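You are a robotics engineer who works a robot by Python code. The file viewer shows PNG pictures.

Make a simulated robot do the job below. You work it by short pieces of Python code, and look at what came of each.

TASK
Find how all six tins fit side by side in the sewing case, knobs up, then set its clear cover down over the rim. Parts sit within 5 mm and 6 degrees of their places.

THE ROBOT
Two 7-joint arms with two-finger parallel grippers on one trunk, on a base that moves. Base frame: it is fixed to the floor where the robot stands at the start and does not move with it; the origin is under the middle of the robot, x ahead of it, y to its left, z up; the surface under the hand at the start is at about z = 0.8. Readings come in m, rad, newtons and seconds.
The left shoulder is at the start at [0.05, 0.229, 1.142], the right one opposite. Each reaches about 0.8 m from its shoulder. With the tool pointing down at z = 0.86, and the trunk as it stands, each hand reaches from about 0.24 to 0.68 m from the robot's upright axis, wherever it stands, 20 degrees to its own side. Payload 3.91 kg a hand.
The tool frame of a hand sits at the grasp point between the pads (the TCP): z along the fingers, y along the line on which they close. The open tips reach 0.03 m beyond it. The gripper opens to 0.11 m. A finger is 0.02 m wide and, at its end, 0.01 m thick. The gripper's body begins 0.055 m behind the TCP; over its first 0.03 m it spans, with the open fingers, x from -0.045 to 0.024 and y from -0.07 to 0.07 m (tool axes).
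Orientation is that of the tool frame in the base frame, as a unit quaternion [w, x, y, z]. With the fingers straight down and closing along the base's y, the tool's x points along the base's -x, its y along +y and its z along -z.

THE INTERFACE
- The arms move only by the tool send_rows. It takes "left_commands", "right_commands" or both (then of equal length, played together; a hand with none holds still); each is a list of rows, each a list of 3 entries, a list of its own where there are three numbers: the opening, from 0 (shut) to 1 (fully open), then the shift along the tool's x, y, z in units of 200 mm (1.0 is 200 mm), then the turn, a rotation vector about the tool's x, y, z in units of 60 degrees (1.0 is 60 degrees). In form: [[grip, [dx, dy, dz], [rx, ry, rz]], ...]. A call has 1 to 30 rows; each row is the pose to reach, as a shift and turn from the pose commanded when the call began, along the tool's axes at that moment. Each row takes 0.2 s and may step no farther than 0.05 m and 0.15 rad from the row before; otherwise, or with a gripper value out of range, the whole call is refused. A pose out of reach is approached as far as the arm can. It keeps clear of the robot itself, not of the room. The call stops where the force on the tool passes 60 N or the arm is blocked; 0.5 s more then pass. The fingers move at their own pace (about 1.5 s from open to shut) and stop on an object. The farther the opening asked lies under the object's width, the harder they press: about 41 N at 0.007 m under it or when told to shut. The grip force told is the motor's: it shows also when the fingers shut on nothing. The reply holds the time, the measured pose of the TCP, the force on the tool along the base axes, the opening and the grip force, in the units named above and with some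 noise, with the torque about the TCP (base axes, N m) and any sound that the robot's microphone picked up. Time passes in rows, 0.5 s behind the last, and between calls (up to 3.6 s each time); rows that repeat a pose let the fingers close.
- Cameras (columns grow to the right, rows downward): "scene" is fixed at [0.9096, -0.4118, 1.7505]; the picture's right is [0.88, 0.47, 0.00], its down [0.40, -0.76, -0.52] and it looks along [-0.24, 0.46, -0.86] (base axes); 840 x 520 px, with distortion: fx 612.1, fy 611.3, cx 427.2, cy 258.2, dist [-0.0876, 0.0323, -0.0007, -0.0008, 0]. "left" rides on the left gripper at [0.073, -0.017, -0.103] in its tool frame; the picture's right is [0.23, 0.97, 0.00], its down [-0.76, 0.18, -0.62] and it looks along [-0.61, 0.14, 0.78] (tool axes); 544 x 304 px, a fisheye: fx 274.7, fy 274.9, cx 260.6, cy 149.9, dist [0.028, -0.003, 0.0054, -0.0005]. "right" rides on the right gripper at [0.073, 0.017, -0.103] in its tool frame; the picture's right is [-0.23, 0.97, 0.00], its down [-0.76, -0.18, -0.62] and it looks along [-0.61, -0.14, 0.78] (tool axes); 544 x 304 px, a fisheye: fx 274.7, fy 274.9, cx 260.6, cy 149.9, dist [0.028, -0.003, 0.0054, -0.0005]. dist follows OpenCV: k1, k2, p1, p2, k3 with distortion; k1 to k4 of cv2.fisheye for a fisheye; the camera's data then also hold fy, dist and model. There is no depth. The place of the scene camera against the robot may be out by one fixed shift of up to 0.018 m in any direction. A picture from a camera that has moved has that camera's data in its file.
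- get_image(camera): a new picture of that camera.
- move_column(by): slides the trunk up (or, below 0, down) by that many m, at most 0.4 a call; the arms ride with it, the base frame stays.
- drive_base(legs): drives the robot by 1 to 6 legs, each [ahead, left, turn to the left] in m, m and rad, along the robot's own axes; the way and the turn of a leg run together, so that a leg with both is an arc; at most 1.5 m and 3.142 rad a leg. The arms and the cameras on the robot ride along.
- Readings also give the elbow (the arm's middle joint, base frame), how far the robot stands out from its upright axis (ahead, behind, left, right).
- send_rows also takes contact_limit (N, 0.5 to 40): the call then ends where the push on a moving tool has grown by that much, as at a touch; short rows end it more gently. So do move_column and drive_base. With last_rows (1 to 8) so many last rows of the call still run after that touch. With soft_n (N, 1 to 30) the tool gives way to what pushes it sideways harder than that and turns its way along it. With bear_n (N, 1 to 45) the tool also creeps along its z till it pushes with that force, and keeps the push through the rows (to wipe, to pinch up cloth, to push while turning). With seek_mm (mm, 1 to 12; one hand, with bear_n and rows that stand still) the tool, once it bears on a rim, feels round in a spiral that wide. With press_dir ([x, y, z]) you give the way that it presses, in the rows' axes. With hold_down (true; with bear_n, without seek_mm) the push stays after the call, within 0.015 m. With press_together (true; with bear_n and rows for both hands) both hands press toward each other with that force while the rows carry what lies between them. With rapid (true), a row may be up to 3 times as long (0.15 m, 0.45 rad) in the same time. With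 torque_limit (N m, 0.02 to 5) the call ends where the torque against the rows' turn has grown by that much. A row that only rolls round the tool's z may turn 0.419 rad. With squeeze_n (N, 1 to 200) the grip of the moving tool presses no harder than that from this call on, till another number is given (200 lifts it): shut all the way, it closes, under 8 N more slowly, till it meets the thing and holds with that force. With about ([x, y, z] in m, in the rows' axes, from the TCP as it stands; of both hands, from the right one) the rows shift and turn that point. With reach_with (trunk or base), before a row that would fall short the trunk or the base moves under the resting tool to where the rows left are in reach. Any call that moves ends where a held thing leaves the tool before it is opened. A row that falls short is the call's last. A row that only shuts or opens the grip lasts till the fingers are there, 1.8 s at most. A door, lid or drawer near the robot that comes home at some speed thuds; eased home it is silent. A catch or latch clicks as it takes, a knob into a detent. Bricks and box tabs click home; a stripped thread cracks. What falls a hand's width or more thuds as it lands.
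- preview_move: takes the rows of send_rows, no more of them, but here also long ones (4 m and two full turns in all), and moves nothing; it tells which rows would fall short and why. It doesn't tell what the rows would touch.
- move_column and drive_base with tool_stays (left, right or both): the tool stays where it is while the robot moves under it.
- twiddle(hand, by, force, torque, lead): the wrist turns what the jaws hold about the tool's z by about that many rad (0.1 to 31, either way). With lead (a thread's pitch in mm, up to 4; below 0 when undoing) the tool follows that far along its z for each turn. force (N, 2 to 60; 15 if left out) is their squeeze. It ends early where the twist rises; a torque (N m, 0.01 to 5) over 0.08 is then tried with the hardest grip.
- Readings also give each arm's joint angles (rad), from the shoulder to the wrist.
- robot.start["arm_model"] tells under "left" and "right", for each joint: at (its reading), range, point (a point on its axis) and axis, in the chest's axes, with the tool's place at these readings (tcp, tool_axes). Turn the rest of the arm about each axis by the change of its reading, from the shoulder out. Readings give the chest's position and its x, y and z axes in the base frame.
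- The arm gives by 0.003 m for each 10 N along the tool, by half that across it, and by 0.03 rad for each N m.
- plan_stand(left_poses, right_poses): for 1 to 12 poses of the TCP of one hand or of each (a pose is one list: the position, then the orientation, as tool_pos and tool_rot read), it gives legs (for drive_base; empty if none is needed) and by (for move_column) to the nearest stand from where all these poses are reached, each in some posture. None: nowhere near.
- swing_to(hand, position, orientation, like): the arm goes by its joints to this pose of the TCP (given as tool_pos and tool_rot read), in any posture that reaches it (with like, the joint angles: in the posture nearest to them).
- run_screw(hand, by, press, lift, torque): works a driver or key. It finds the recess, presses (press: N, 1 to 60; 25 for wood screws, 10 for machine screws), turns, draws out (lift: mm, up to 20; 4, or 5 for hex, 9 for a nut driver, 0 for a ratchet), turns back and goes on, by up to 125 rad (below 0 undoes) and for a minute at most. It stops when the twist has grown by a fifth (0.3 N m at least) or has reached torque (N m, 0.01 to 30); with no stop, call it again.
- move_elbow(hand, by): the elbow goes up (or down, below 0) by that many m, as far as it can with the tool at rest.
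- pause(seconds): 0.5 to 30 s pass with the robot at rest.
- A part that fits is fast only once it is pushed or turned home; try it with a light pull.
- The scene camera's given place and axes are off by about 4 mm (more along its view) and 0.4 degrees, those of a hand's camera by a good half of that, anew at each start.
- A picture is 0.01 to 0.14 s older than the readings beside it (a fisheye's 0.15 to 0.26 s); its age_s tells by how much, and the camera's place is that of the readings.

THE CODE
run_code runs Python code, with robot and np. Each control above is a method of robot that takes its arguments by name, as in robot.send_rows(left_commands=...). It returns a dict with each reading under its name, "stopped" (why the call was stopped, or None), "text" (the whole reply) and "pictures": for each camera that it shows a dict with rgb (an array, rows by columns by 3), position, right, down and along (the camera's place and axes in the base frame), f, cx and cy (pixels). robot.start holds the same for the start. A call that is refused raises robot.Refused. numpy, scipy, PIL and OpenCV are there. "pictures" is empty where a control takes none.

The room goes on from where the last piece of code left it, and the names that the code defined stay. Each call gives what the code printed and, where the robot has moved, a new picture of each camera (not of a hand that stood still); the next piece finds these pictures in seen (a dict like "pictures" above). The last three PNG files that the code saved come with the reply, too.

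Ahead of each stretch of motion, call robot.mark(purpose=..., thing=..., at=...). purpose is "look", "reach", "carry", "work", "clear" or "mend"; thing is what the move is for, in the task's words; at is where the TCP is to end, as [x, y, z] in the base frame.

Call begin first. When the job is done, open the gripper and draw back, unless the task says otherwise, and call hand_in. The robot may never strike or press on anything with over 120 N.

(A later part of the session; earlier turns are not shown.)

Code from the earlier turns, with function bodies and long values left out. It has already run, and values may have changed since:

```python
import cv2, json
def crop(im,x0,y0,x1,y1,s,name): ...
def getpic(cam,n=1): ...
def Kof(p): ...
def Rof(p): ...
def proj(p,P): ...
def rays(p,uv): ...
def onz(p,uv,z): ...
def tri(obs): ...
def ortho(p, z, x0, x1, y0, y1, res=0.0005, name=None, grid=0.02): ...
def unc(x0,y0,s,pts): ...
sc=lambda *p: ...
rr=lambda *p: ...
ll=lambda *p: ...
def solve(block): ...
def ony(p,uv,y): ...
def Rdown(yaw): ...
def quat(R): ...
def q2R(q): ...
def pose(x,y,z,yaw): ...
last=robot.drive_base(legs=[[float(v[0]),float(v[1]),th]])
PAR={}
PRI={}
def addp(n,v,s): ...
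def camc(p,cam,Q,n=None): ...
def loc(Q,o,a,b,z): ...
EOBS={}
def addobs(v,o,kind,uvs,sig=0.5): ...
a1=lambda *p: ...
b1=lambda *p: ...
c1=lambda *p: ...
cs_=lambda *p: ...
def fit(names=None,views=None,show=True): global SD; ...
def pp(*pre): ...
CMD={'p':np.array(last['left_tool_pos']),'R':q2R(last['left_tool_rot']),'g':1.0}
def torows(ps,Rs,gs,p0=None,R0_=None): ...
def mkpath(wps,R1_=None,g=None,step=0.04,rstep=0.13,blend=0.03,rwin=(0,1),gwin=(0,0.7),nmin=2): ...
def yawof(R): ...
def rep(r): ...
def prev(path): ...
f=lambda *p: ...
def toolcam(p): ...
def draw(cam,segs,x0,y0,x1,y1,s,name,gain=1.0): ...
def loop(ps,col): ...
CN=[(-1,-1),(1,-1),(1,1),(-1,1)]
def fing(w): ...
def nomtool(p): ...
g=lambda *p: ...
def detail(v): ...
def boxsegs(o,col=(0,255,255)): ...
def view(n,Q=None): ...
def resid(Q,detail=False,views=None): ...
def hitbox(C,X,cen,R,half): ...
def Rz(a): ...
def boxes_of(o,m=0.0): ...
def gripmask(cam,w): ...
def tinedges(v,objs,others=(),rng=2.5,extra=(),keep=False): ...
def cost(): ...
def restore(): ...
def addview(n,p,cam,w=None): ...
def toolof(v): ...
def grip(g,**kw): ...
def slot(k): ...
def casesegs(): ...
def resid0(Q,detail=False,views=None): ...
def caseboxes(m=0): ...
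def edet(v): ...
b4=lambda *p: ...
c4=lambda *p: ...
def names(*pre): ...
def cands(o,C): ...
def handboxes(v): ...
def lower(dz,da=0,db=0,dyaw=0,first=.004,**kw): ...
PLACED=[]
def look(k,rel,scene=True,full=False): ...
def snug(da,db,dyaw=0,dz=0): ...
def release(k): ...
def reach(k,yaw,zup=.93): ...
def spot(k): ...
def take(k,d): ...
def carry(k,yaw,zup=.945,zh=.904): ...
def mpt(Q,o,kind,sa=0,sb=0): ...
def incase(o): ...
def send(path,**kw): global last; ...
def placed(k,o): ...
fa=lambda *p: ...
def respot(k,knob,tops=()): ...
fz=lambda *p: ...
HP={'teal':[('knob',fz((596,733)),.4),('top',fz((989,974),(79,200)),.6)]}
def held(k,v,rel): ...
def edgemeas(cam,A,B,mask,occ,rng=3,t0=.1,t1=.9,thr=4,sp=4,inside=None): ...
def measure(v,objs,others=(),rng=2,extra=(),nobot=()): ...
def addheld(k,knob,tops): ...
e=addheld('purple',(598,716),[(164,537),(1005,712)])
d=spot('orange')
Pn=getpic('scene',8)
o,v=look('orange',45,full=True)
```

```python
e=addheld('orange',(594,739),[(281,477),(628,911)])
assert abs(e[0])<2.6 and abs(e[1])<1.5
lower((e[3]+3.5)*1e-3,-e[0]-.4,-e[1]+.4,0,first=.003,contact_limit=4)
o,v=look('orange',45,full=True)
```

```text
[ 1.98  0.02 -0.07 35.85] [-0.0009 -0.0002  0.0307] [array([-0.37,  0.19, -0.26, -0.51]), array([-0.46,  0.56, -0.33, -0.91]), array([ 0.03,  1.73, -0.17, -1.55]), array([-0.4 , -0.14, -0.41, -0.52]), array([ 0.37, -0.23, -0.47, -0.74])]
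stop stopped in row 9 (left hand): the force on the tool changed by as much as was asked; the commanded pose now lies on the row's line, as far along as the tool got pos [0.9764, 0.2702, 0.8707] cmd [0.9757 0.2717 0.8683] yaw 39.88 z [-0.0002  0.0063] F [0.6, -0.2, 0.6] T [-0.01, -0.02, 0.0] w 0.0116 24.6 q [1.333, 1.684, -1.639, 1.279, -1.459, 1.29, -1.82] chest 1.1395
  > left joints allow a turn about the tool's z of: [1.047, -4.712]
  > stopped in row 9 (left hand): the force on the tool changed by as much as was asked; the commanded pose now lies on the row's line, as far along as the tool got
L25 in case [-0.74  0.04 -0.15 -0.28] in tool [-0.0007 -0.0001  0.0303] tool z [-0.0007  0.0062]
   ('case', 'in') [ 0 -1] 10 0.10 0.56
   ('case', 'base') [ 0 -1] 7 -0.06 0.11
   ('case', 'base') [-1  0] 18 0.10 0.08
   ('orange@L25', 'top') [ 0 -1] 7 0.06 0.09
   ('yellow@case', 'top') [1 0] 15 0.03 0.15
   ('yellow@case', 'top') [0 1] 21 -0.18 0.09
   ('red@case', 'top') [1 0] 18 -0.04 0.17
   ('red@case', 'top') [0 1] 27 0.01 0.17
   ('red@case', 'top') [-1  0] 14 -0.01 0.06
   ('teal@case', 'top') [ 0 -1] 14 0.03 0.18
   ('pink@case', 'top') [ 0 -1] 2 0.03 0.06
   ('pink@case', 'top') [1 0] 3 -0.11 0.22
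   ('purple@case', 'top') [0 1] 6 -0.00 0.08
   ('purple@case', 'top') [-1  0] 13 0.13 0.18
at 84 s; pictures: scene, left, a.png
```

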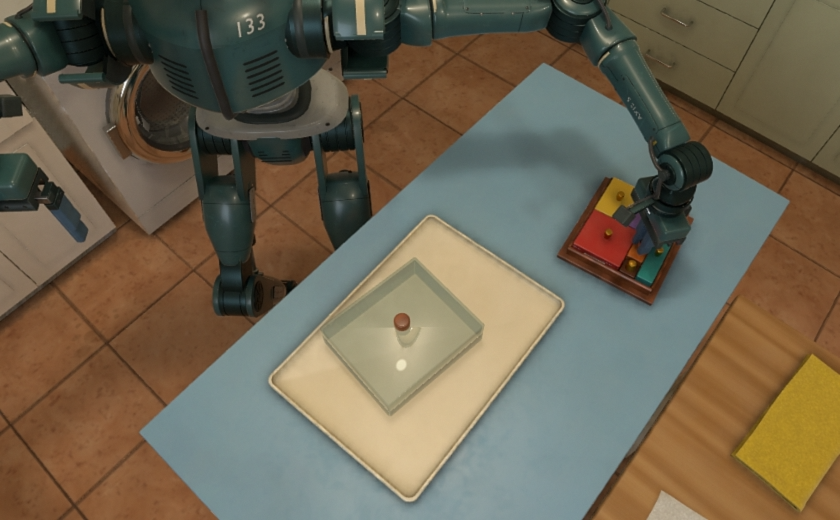

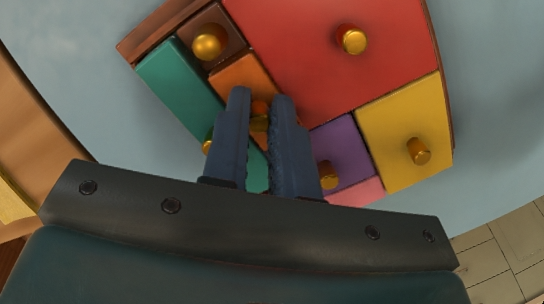

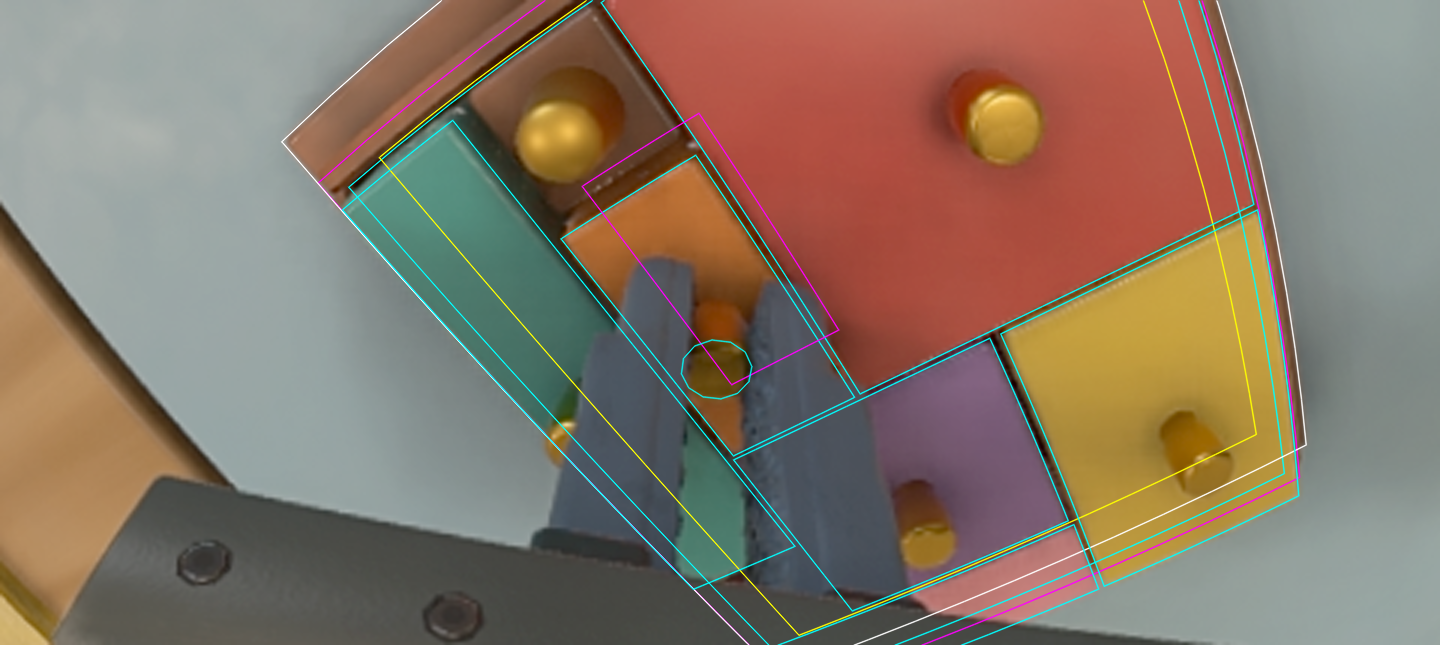

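```python
addp('cover_x',.68,.05); addp('cover_y',-.065,.05); addp('cover_a',np.radians(-20),.2); addp('cover_z',.856,.02)
addp('cvA',.086,.01); addp('cvB',.101,.01); addp('cvh',.05,.02); addp('cvk',.03,.02); addp('cvw',.003,.002)
mpt2=mpt
def mpt(Q,o,kind,sa=0,sb=0):
    if o.startswith('cover'):
        e=Q['cvw'] if kind.endswith('i') else 0
        z={'top':0,'topi':-Q['cvw'],'bot':-Q['cvh'],'boti':-Q['cvh'],'knob':Q['cvk']}[kind]
        p=loc(Q,o,sa*(Q['cvA']-e),sb*(Q['cvB']-e),Q[o+'_z']+z)
        if o+'_u' in Q:
            d=p-(Q[o+'_x'],Q[o+'_y'],Q[o+'_z']); u,w=Q[o+'_u'],Q[o+'_w']; p=p+(w*d[2],-u*d[2],u*d[1]-w*d[0])
        return p
    return mpt2(Q,o,kind,sa,sb)
addobs('P0','cover','top',sc((235,467),(576,205),(827,449),(484,739)),.7); addobs('P0','cover','bot',sc((485,778)),.7); addobs('P0','cover','knob',sc((528,432)))
addobs('L1','cover','knob',a1((890,487))); addobs('L1','cover','top',a1((641,802)),1)
addobs('L2','cover','knob',unc(170,0,4,[(1421,322)]),1)
addobs('L16','cover','top',fa((994,296)),1); addobs('L23','cover','top',fa((957,343)),1); addobs('L23','cover','bot',fa((907,222)),1.5)
fit(names('cover','cv')); pp('cover','cv')
def coversegs(o,r=.013):
    s=loop([mpt(PAR,o,'top',*c) for c in CN],(0,255,255))+loop([mpt(PAR,o,'bot',*c) for c in CN],(255,0,255))
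    k=mpt(PAR,o,'knob')
    for dz in(0,.018): s+=loop([k+[r*np.cos(t),r*np.sin(t),-dz] for t in np.arange(24)*np.pi/12],(0,255,255))
    return s
draw(view('L2'),coversegs('cover'),300,0,544,210,5,'a.png',1.2)
draw(view('L12'),coversegs('cover'),320,0,544,220,5,'b.png',1.2)
draw(view('P0'),coversegs('cover'),310,245,500,425,6,'c.png',1.2)
```

```text
P0/pt 0.66 1.8; P0/edge 0.20 0.6; L0/pt 0.57 1.0; L0/edge 0.19 0.5; R0/pt 0.49 1.4; R0/edge 0.53 2.2; L1/pt 0.66 1.7; L1/edge 0.27 1.2; R1/pt 0.57 1.2; R1/edge 0.19 0.7; L2/pt 0.75 1.7; L2/edge 0.22 0.5; L4/pt 1.17 3.2; L4/edge 0.23 0.9; P4/edge 0.23 0.8; L5/edge 0.17 0.6; P5/edge 0.17 0.6; L6/edge 0.18 0.7; P6/edge 0.16 0.5; L7/edge 0.19 0.9; L8/edge 0.13 0.3; L9/edge 0.28 0.7; P9/edge 0.35 1.1; L10/edge 0.19 0.7; P10/edge 0.53 1.9; L11/edge 0.24 1.1; P11/edge 0.27 1.6; L12/pt 0.25 0.5; L12/edge 0.17 0.5; L13/pt 0.76 1.5; L13/edge 0.19 0.6; P13/edge 0.27 1.1; L14/pt 0.56 1.3; L14/edge 0.16 0.5; P14/edge 0.15 0.5; L15/pt 0.53 0.9; L15/edge 0.18 0.7; P15/edge 0.11 0.4; L16/pt 0.46 0.6; L16/edge 0.15 0.4; L17/pt 0.73 1.3; L17/edge 0.16 0.5; P17/edge 0.20 0.7; L18/pt 0.85 1.7; L18/edge 0.16 0.4; P18/edge 0.13 0.4; L19/pt 0.46 0.7; L19/edge 0.20 0.7; P19/edge 0.11 0.4; L20/edge 0.20 0.4; L21/pt 0.26 0.5; L21/edge 0.28 0.9; P21/edge 0.24 1.0; L22/pt 0.13 0.3; L22/edge 0.19 0.7; P22/edge 0.19 1.3; L23/pt 1.28 1.6; L23/edge 0.09 0.2; L24/pt 0.27 0.4; L24/edge 0.21 0.7; P24/edge 0.12 0.4; L25/pt 0.17 0.3; L25/edge 0.21 1.1; P25/edge 0.11 0.4; tips/pt 0.29 0.7;
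cover_x 686.8(0.4); cover_y -65.8(0.3); cover_a -20.38(0.20); cover_z 858.4(1.0); cvA 83.7(0.5); cvB 99.3(0.4); cvh 55.2(2.6); cvk 23.2(1.2); cvw 3.0(2.0)
at 84 s; pictures: a.png, b.png, c.png
```

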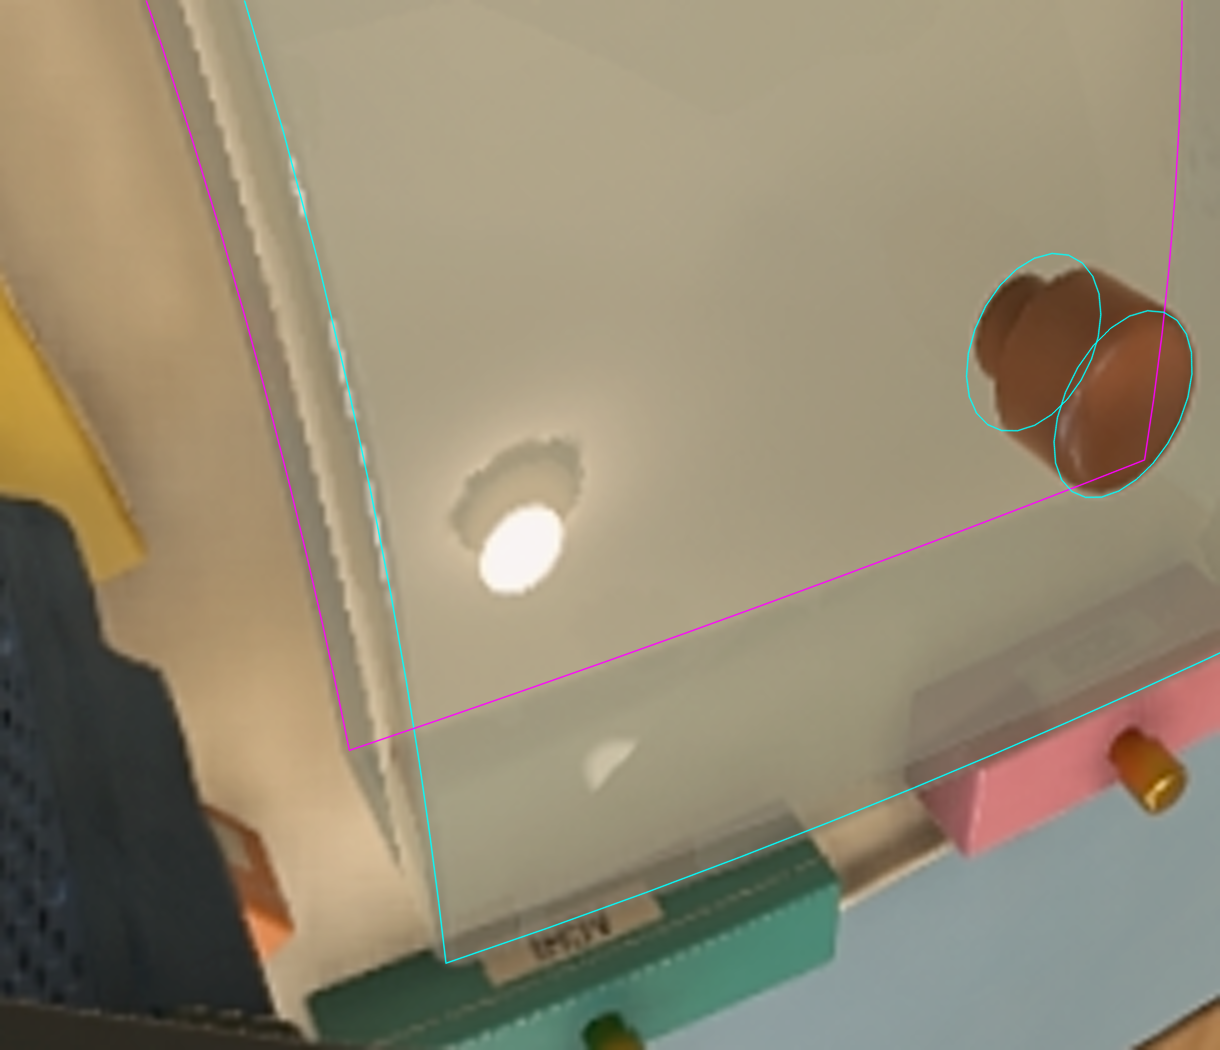

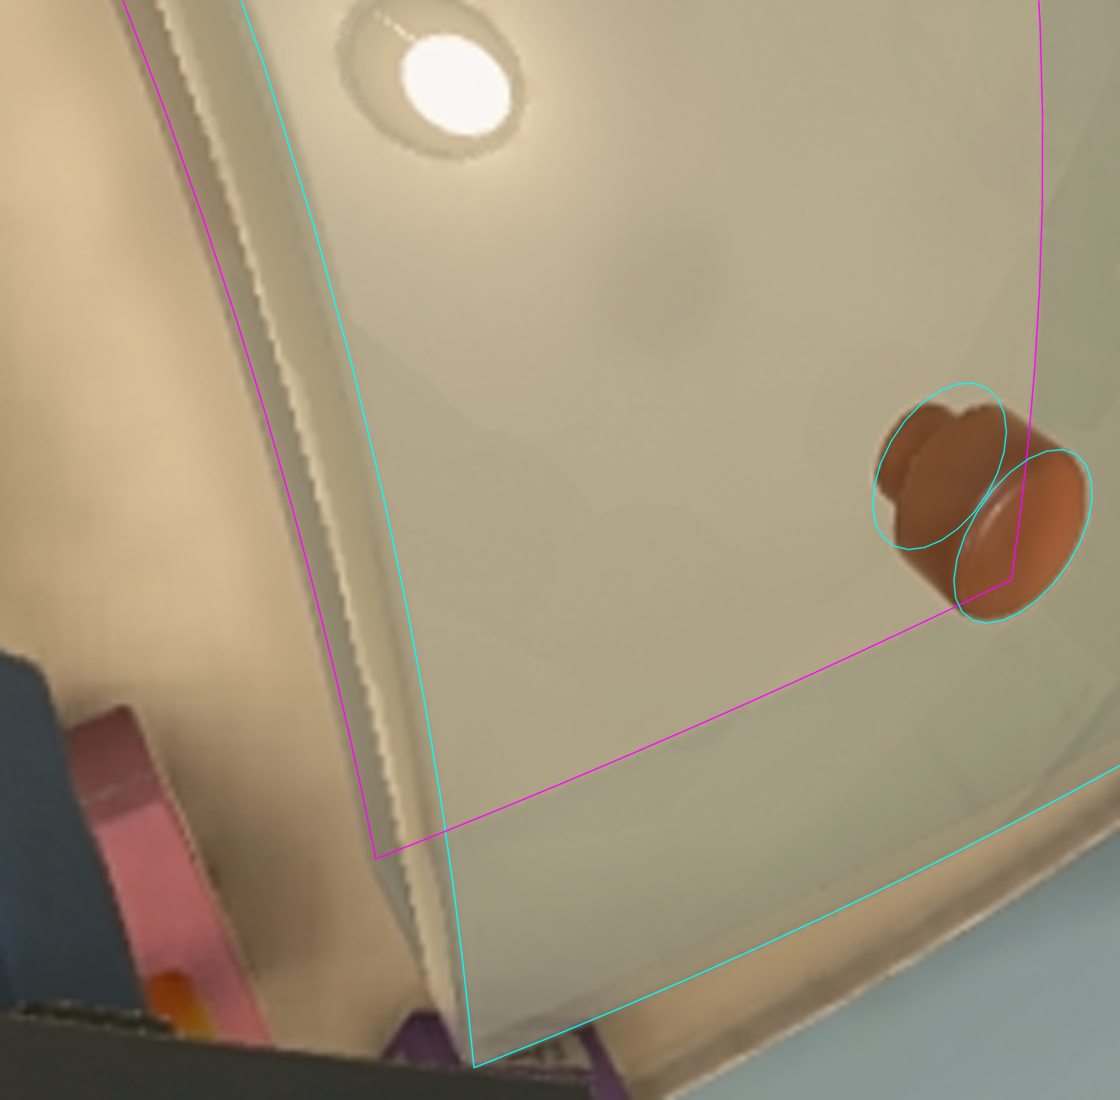

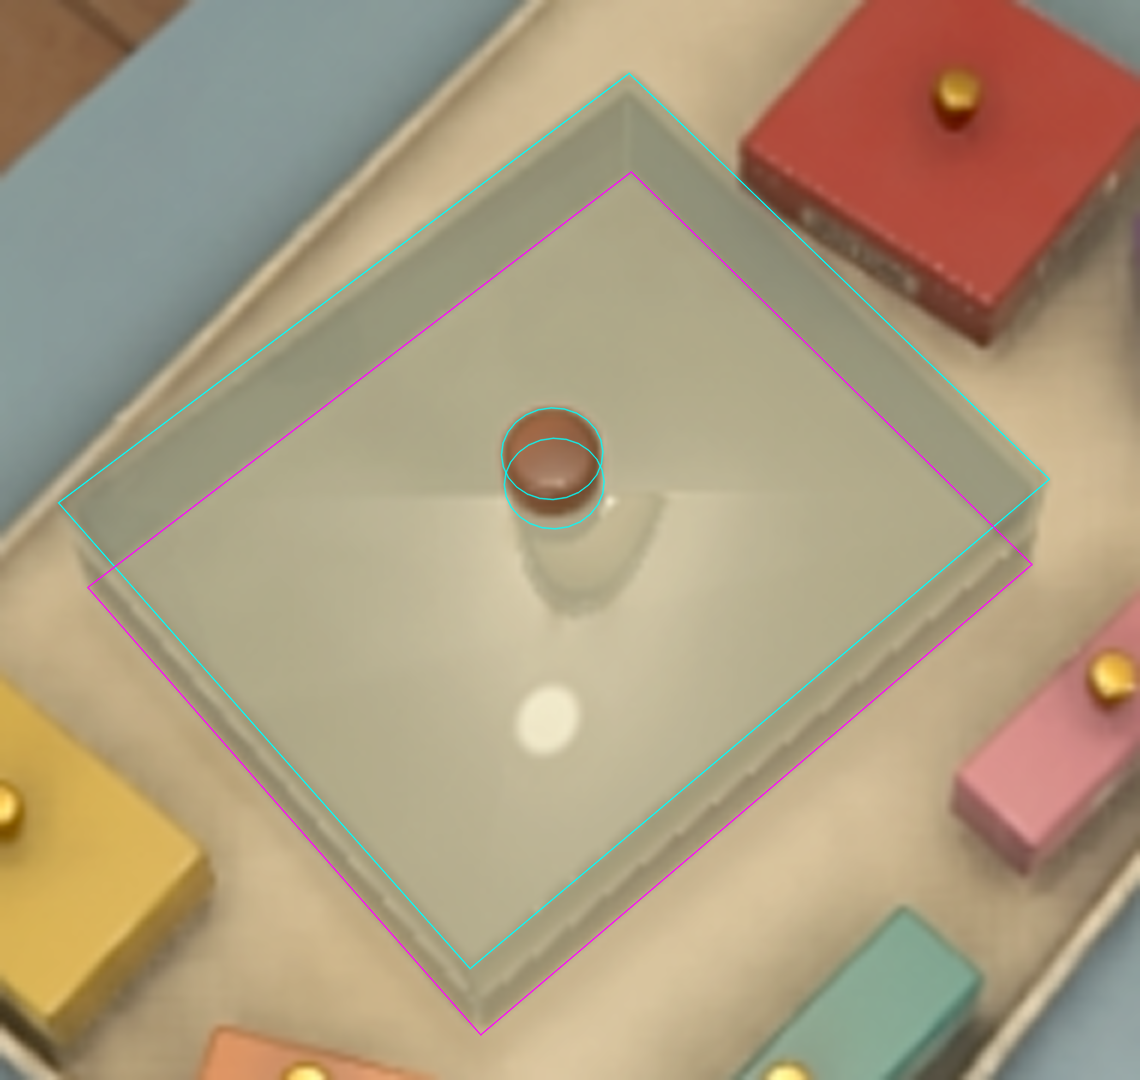

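```python
p=CMD['p']; robot.mark(purpose='clear',thing='orange tin',at=p.tolist()); grip(.2); placed('orange',o)
CMD['p']=p=np.array(last['left_tool_pos']); t=[PAR['cover_x'],PAR['cover_y'],.926]
path=mkpath([[p[0],p[1],.95],[t[0],t[1],.96],t],Rdown(np.degrees(PAR['cover_a'])+45),g=.45,blend=.035,rwin=(.14,.95),gwin=(.2,.6),step=.045)
prev(path); robot.mark(purpose='reach',thing='clear cover',at=[t[0],t[1],.892]); send(path)
addview('L26',getpic('left',8),'left'); addview('P26',getpic('scene',10),'scene')
draw(view('L26'),coversegs('cover'),20,0,500,215,3,'a.png',1.2)
draw(view('P26'),[],540,160,710,320,6,'b.png',1.2)
```

```text
stop None pos [0.9755, 0.2692, 0.8707] cmd [0.9757 0.2717 0.8683] yaw 39.99 z [0.0024 0.0051] F [-0.5, 0.0, 0.7] T [0.02, -0.02, 0.0] w 0.0216 0.0 q [1.333, 1.688, -1.639, 1.283, -1.459, 1.29, -1.82] chest 1.1396
  > left joints allow a turn about the tool's z of: [1.047, -4.712]
every row is in reach
stop None pos [0.6869, -0.0641, 0.9254] cmd [ 0.6868 -0.0658  0.926 ] yaw 24.60 z [0.0039 0.0009] F [0.1, 0.3, -0.6] T [-0.03, 0.0, 0.01] w 0.0484 0.1 q [1.419, 1.007, -1.466, 1.911, -1.658, 1.576, -0.766] chest 1.1397
  > left joints allow a turn about the tool's z of: [2.094, -3.665]
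at 89 s; pictures: scene, left, a.png, b.png
```

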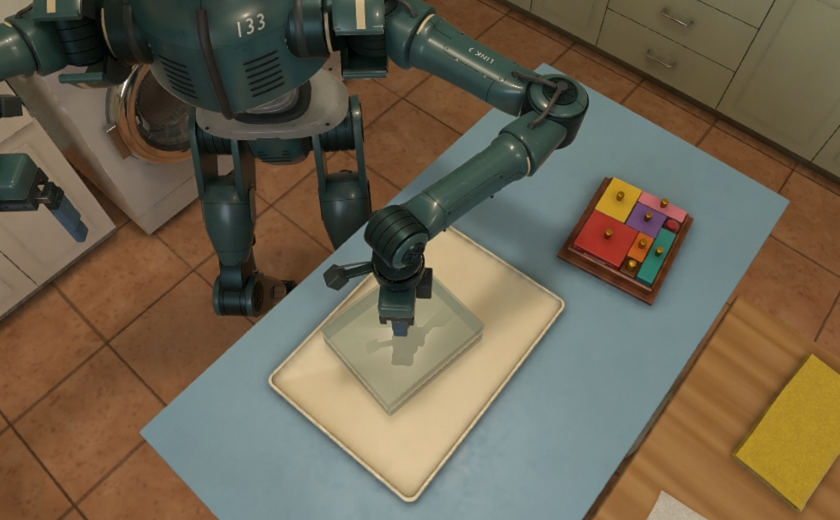

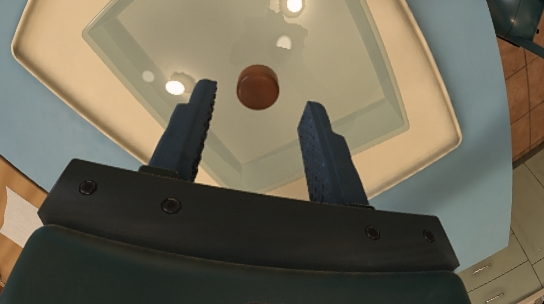

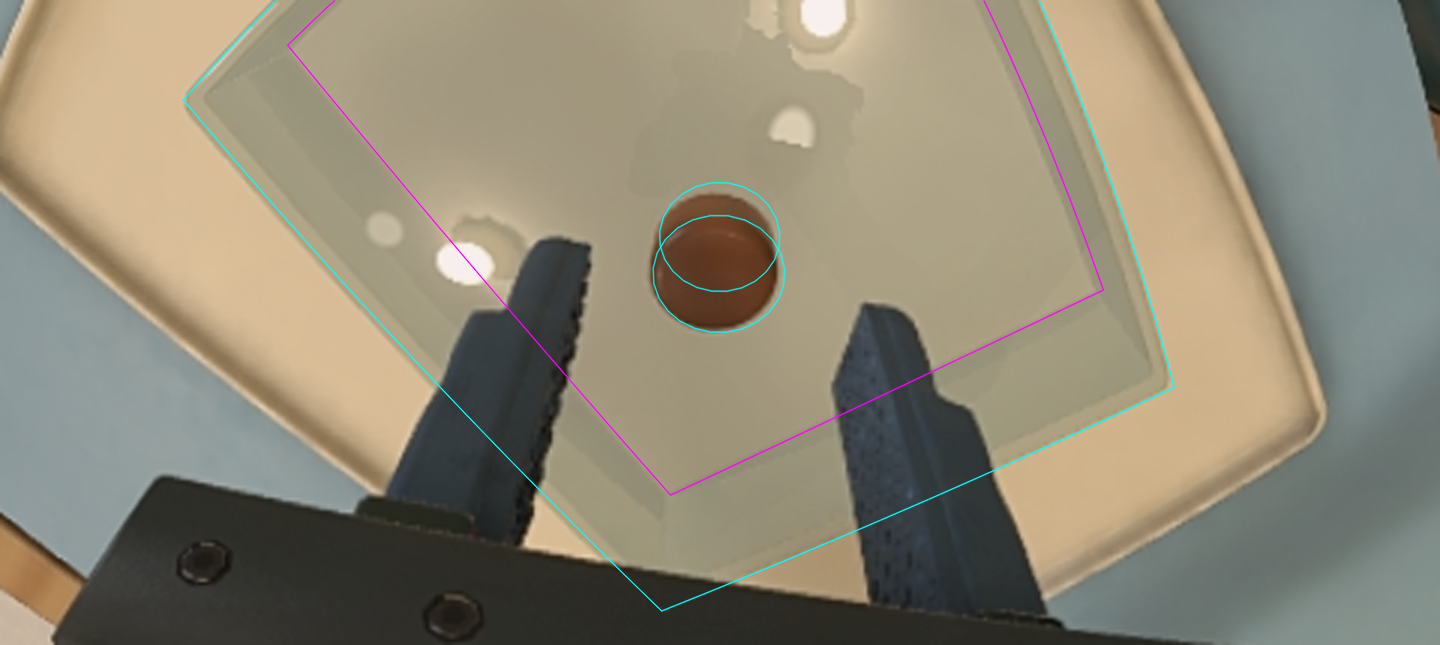

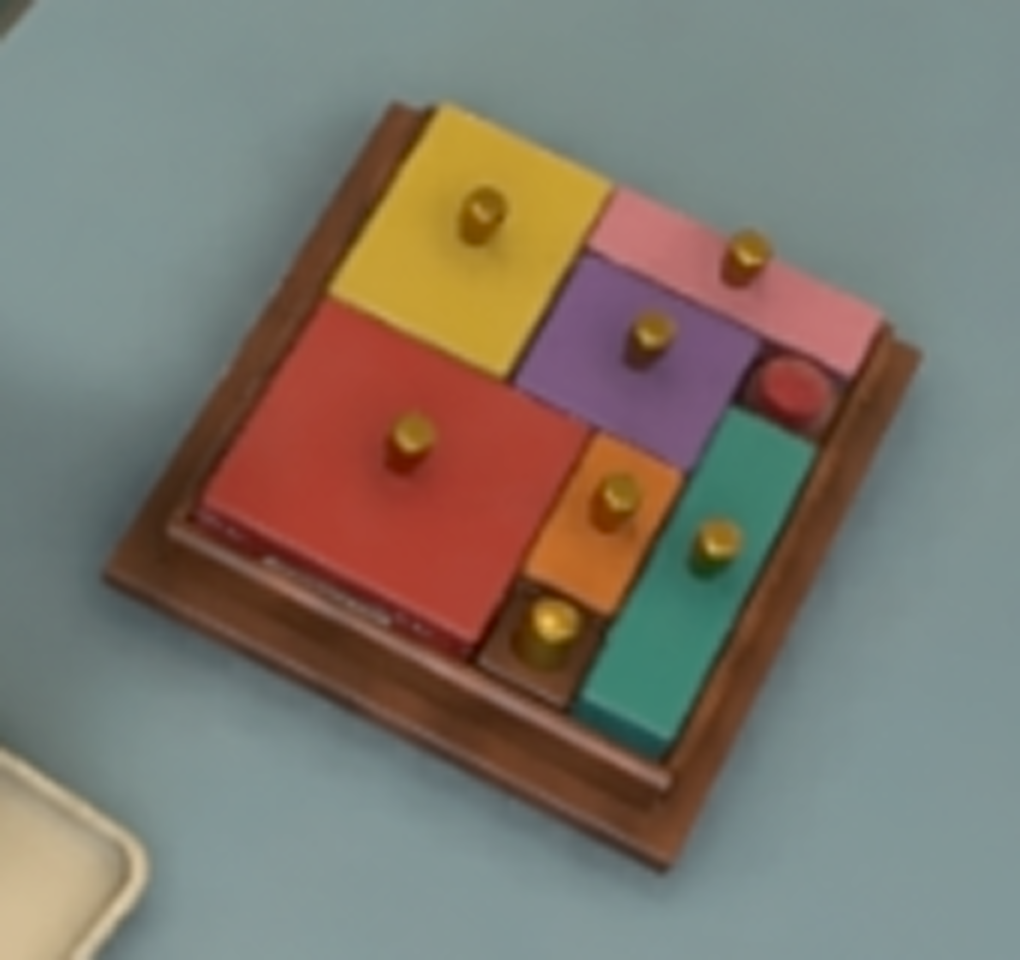

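```python
boxes_of0=boxes_of
def boxes_of(o,m=0.0):
    if o.startswith('cover'): return [(mpt(PAR,o,'top')+[0,0,.012],np.eye(3),np.array([.014,.014,.013]))]
    return boxes_of0(o,m)
def addedges(v,objs,**kw):
    old=[e for e in EOBS.get(v,[]) if e['a'][0] not in objs]; measure(v,objs,**kw); EOBS[v]=old+EOBS[v]
PRI['cvh']=(.053,.001)
addobs('L26','cover','knob',fa((714,272)),.6); addobs('L26','cover','top',fa((177,102),(1176,387)),.8)
fit(names('L26','cover','cv'),show=False)
for it in range(2):
    for vv in('L26','P0','L1','L2','L12','L16','L23'): addedges(vv,['cover'],nobot=['cover'])
    fit(names('L26','L12','L16','L23','cover','cv'),show=False)
pp('cover','cv'); edet('L26'); detail('L26')
pt,Rt=toolof('L26'); d=mpt(PAR,'cover','top')+[0,0,.034]-pt; print(d,Rt[:,2]); relc=np.degrees(PAR['cover_a'])-yawof(Rt); print(relc)
assert np.abs(d[:2]).max()<.004 and -.037<d[2]<-.028
CMD['p']=np.array(last['left_tool_pos']); tgt=CMD['p']+d
robot.mark(purpose='reach',thing='clear cover',at=tgt.tolist()); send(mkpath([tgt],step=.015)); assert not last['stopped']
grip(0,squeeze_n=45); assert .021<last['left_grip_width']<.029
CMD['p']=p=np.array(last['left_tool_pos']); t=np.array([PAR['case_x'],PAR['case_y'],.932])
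path=mkpath([[p[0],p[1],.975],[t[0],t[1],.98],t],Rdown(yawof(CMD['R'])+np.degrees(PAR['case_a']-PAR['cover_a'])),blend=.045,rwin=(.1,.88),step=.04)
prev(path); robot.mark(purpose='carry',thing='clear cover',at=[t[0],t[1],.897]); send(path)
addview('L27',getpic('left',8),'left'); addview('P27',getpic('scene',10),'scene'); v='L27'; o=held('cover',v,relc)
draw(view(v),coversegs(o)+casesegs(),20,0,500,215,3,'a.png',1.2)
```

```text
cover_x 686.6(0.2); cover_y -65.3(0.1); cover_a -20.35(0.09); cover_z 859.2(0.3); cvA 84.4(0.2); cvB 98.0(0.2); cvh 53.5(0.9); cvk 21.7(0.7); cvw 3.0(2.0)
   ('cover', 'top') [ 0 -1] 5 -0.23 0.04
   ('cover', 'top') [1 0] 16 0.10 0.14
   ('cover', 'top') [0 1] 10 -0.08 0.13
   ('cover', 'top') [-1  0] 16 0.04 0.21
('cover', 'knob', 0, 0) [1.1729 2.2656]
('cover', 'top', 1, -1) [3.2048 3.7311]
('cover', 'top', -1, 1) [-1.0652 -0.2253]
[-0.0003 -0.0006 -0.0328] [ 0.0024 -0.0026 -1.    ]
-44.908466042351826
stop None pos [0.6876, -0.0638, 0.8921] cmd [ 0.6866 -0.0647  0.8926] yaw 24.60 z [0.0039 0.0009] F [-0.2, -1.0, -0.2] T [0.02, -0.04, 0.0] w 0.0484 0.1 q [1.358, 1.0, -1.494, 1.895, -1.716, 1.511, -0.77] chest 1.1397
  > left joints allow a turn about the tool's z of: [2.094, -3.84]
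stop None pos [0.6878, -0.0642, 0.8922] cmd [ 0.6866 -0.0647  0.8926] yaw 24.71 z [0.0039 0.0009] F [0.7, -1.1, 0.4] T [0.19, 0.09, 0.01] w 0.0249 40.6 q [1.358, 0.998, -1.492, 1.892, -1.712, 1.515, -0.771] chest 1.1397
  > left joints allow a turn about the tool's z of: [2.094, -3.84]
every row is in reach
stop None pos [0.9521, 0.3029, 0.9317] cmd [0.9507 0.3036 0.932 ] yaw 40.13 z [0.0031 0.0033] F [0.4, 0.2, -2.4] T [0.04, 0.0, 0.01] w 0.0248 40.7 q [1.442, 1.859, -1.546, 1.449, -1.527, 1.477, -1.806] chest 1.1396
  > left joints allow a turn about the tool's z of: [1.047, -4.712]
at 95 s; pictures: scene, left, a.png
```

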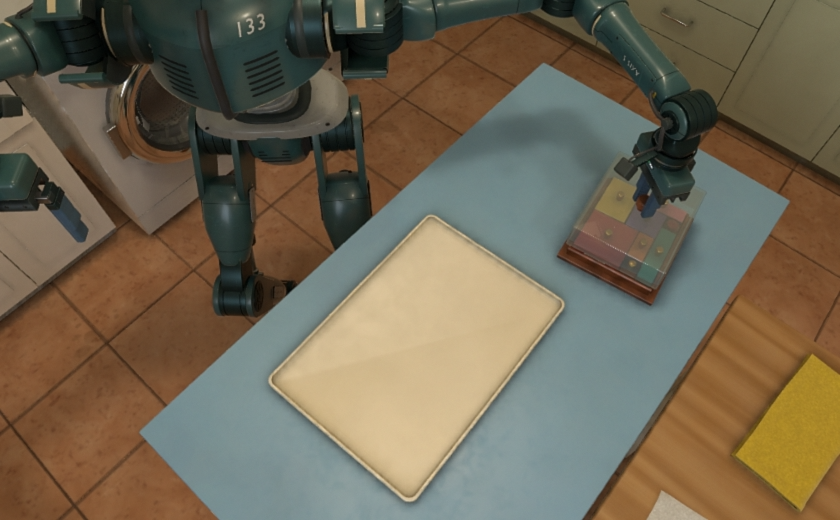

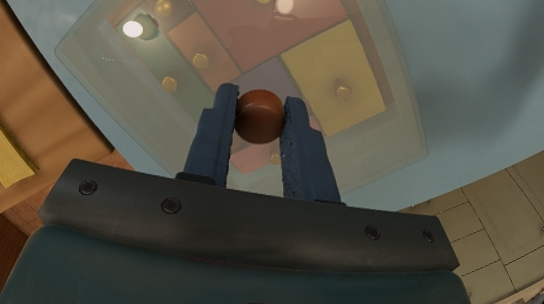

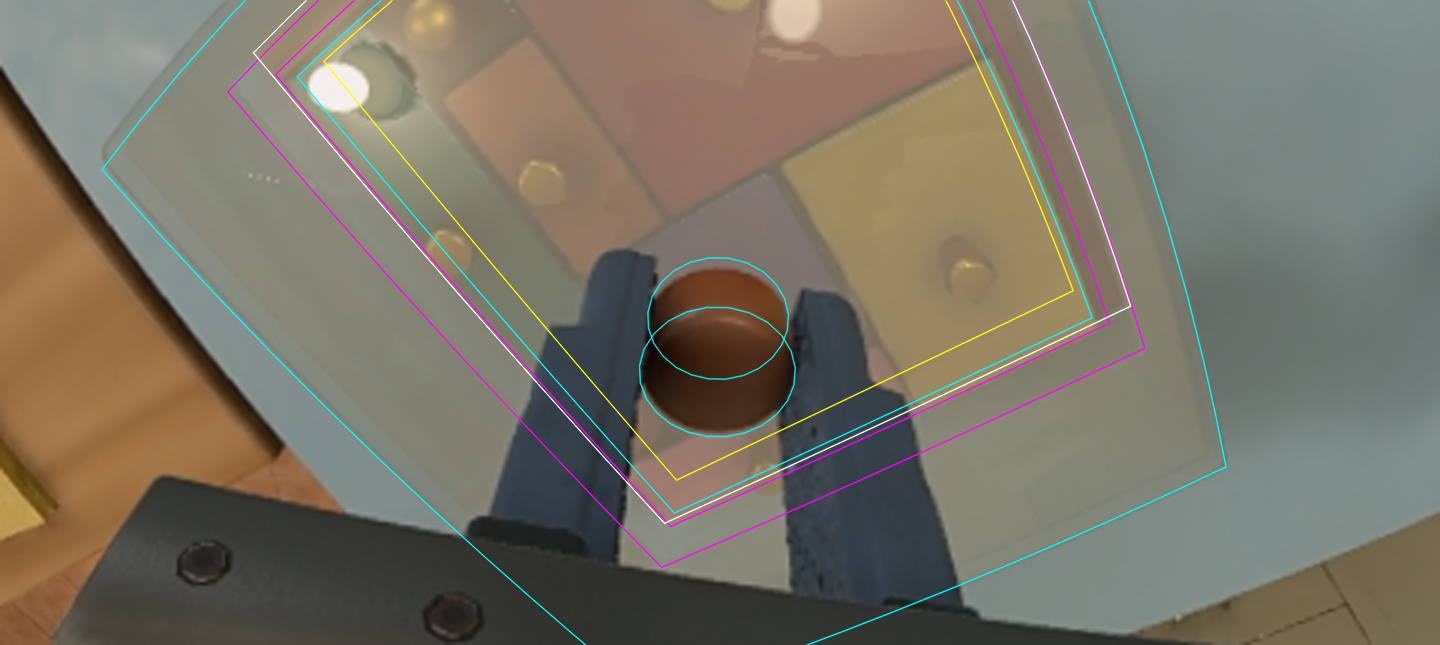

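```python
def enh(cam,k=3):
    im=cam['rgb'].astype(np.float32); b=cv2.GaussianBlur(im,(0,0),12); q=dict(cam); q['rgb']=np.clip(b+(im-b)*k+15,0,255).astype(np.uint8); return q
draw(enh(view('L27')),[],40,0,440,215,3.6,'a.png')
draw(enh(view('P27'),1.6),[],545,135,720,315,6,'b.png')
draw(enh(view('L26'),2),[],70,0,420,205,4,'c.png')
```

```text
at 95 s; pictures: a.png, b.png, c.png
```

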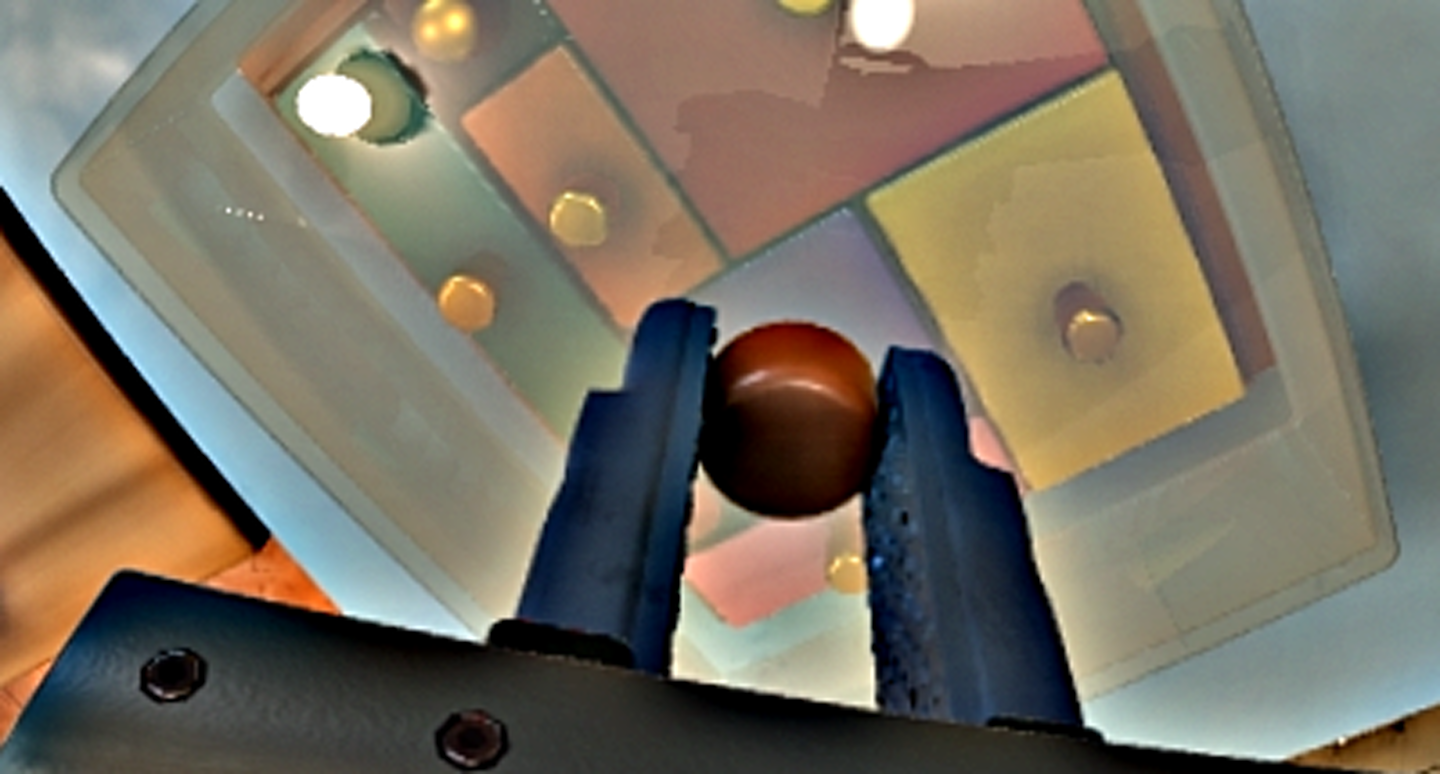

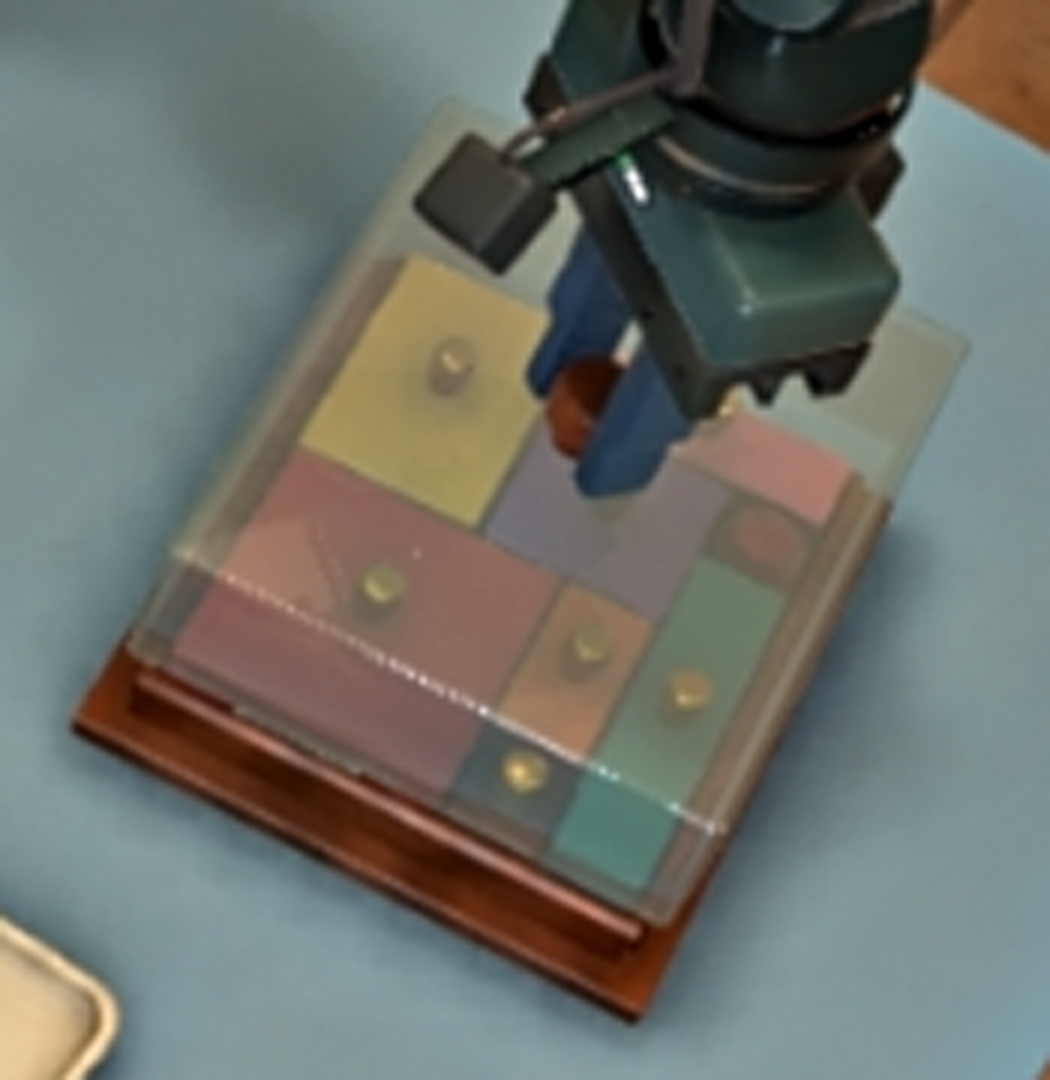

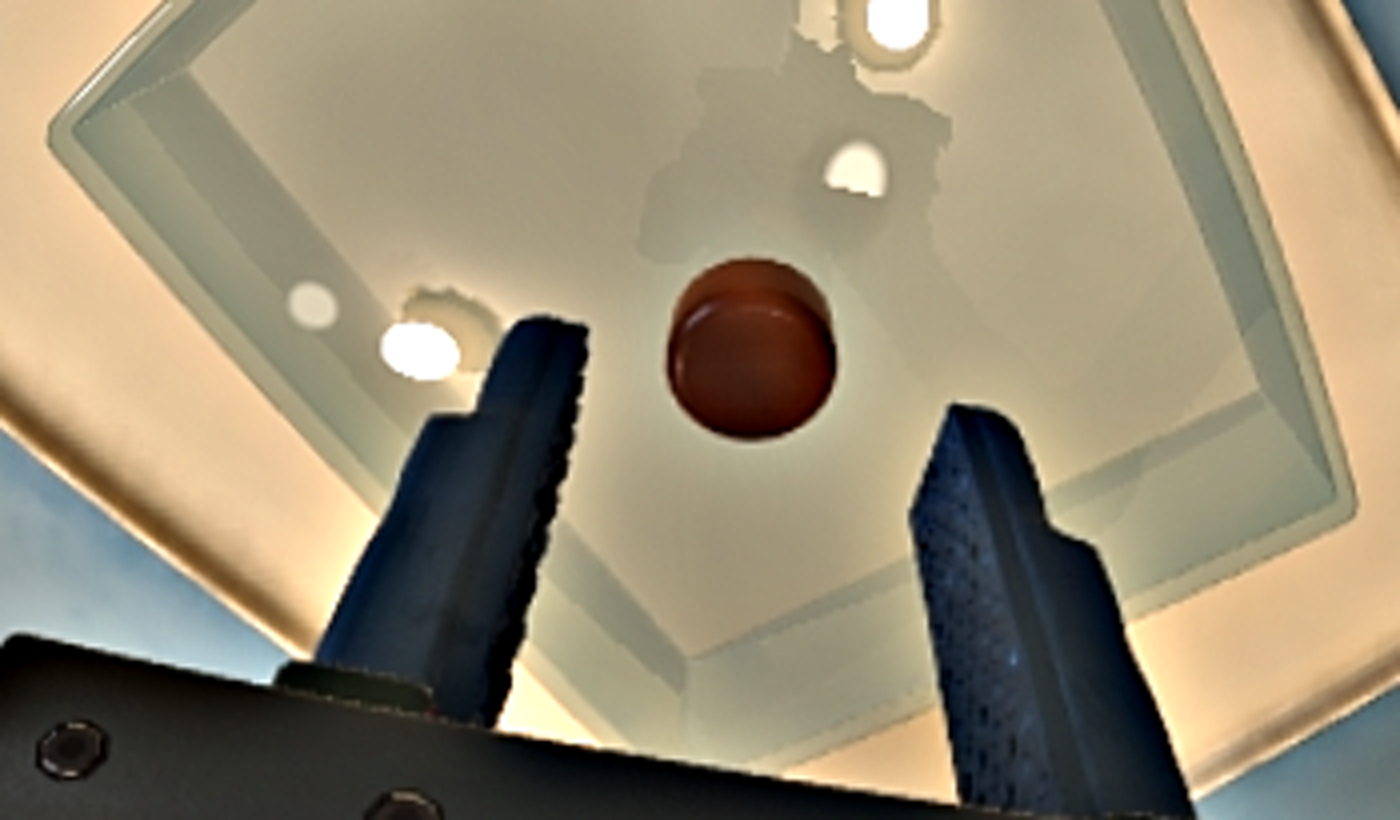

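```python
A_=lambda *p: unc(40,0,3.6,p); B_=lambda *p: unc(545,135,6,p); C_=lambda *p: unc(70,0,4,p)
edgemeas0=edgemeas; NOIN=[False]
def edgemeas(*a,**k):
    if NOIN[0]: k['inside']=None; k['thr']=1.5
    return edgemeas0(*a,**k)
NOIN[0]=True
addobs('L26','cover','topi',C_((72,129),(1339,494)),.8); addobs('L26','cover','boti',C_((188,68),(1260,392),(690,657)),.6)
HP['cover']=[('topi',A_((77,177),(1377,543)),.9),('boti',A_((212,96),(1297,410),(733,672)),.8),('top',A_((44,184),(1400,563)),1)]
for kind,uv,s in HP['cover']: addobs(v,o,kind,uv,s)
addobs('P27',o,'top',B_((445,94),(972,343)),.6); addobs('P27',o,'bot',B_((662,928),(127,652)),.8)
for k,uv in(('orange',(578,218)),('teal',(466,303)),('yellow',(1093,335))): addobs(v,k+'@case','knob',A_(uv),.5)
addobs(v,'yellow@case','top',A_((1246,394),(1031,492),(864,198),(1115,66)),.7); addobs(v,'pink@case','top',A_((735,627)),.8); addobs(v,'case','base',A_((238,67),(1276,363)),.7)
for vv in('L26',): EOBS[vv]=[]
fit(names('L26','L27','cover','cv'),show=False)
def coverlook(v,s,o):
    for it in range(2):
        measure(v,PLACED+['case'],nobot=PLACED,rng=1.5,extra=boxes_of(o)); EOBS[v]=[e for e in EOBS[v] if e['a'][1]=='base' or e['a'][0]=='yellow@case']
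        addedges(v,[o],nobot=[o],rng=1.5); measure(s,[o],extra=handboxes(v),nobot=[o],rng=1.5)
        fit(names('L26','L27',v,'L12','L16','L23','cover','cv'),show=False)
    res=[]
    for kind in('bot','top'):
        d=Rz(-PAR['case_a'])@(mpt(PAR,o,kind)-[PAR['case_x'],PAR['case_y'],PAR['zb']]); res.append(d*1e3)
    dy=np.degrees(PAR[o+'_a']-PAR['case_a']); print('bottom',res[0],'top',res[1],'yaw',dy); pp(o,'cv','wall','cgap'); edet(v); edet(s)
    pt,Rt=toolof(v); print(Rt.T@(mpt(PAR,o,'top')-pt),Rt[:2,2]); return res[0],dy
addedges('L26',['cover'],nobot=['cover'],rng=1.5); EOBS['L26']=EOBS['L26'][1:] if len(EOBS['L26'])==4 else EOBS['L26']
e,dy=coverlook(v,'P27',o); detail(v); detail('P27')
```

```text
bottom [-1.2989 -2.0235 38.4407] top [-1.2331 -2.1453 90.6706] yaw -0.24812658328580695
cgap -0.7(0.0); wall 4.6(0.0); cvA 83.0(0.2); cvB 97.9(0.2); cvh 52.2(0.5); cvk 21.3(0.5); cvw 3.4(0.2); cover@L27_x 949.3(0.2); cover@L27_y 301.5(0.3); cover@L27_z 902.3(0.3); cover@L27_a -5.18(0.13); cover@L27_u 2.4(3.2); cover@L27_w 1.1(3.3)
   ('yellow@case', 'top') [ 0 -1] 13 -0.18 0.24
   ('yellow@case', 'top') [1 0] 13 0.00 0.15
   ('yellow@case', 'top') [0 1] 21 0.23 0.11
   ('case', 'base') [ 0 -1] 3 -0.41 0.50
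   ('case', 'base') [1 0] 12 0.07 0.19
   ('case', 'base') [-1  0] 15 -0.46 0.13
   ('cover@L27', 'top') [ 0 -1] 7 -0.03 0.06
   ('cover@L27', 'top') [1 0] 16 0.12 0.06
   ('cover@L27', 'top') [0 1] 12 0.09 0.07
   ('cover@L27', 'top') [-1  0] 8 0.00 0.15
   ('cover@L27', 'top') [1 0] 11 -0.51 0.05
   ('cover@L27', 'top') [-1  0] 4 -1.46 0.05
[ 0.0027 -0.0002  0.0304] [-0.004   0.0038]
('cover@L27', 'topi', 1, -1) [-0.5558  0.9456]
('cover@L27', 'topi', -1, 1) [0.2851 1.1143]
('cover@L27', 'boti', 1, -1) [0.3386 0.8794]
('cover@L27', 'boti', -1, 1) [-2.4345  1.9682]
('cover@L27', 'boti', 1, 1) [-2.1095  0.4667]
('cover@L27', 'top', 1, -1) [-0.7677  0.4419]
('cover@L27', 'top', -1, 1) [ 0.4746 -0.3069]
('orange@case', 'knob', 0, 0) [0.6993 0.6333]
('teal@case', 'knob', 0, 0) [1.4365 0.7753]
('yellow@case', 'knob', 0, 0) [0.0042 0.0533]
('yellow@case', 'top', 1, 1) [-0.1773  0.0382]
('yellow@case', 'top', 1, -1) [1.1219 0.4897]
('yellow@case', 'top', -1, -1) [-0.4782  0.1708]
('yellow@case', 'top', -1, 1) [-0.333   0.3716]
('pink@case', 'top', -1, -1) [-0.1025  1.3584]
('case', 'base', 1, -1) [-1.7255 -0.9742]
('case', 'base', -1, 1) [ 0.9267 -0.1648]
('cover@L27', 'top', -1, 1) [ 0.3359 -0.4038]
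('cover@L27', 'top', 1, 1) [-0.9209 -1.4255]
('cover@L27', 'bot', 1, -1) [-0.0301 -2.0378]
('cover@L27', 'bot', -1, -1) [ 0.4717 -1.8688]
at 95 s; pictures: none, as the robot has not moved
```

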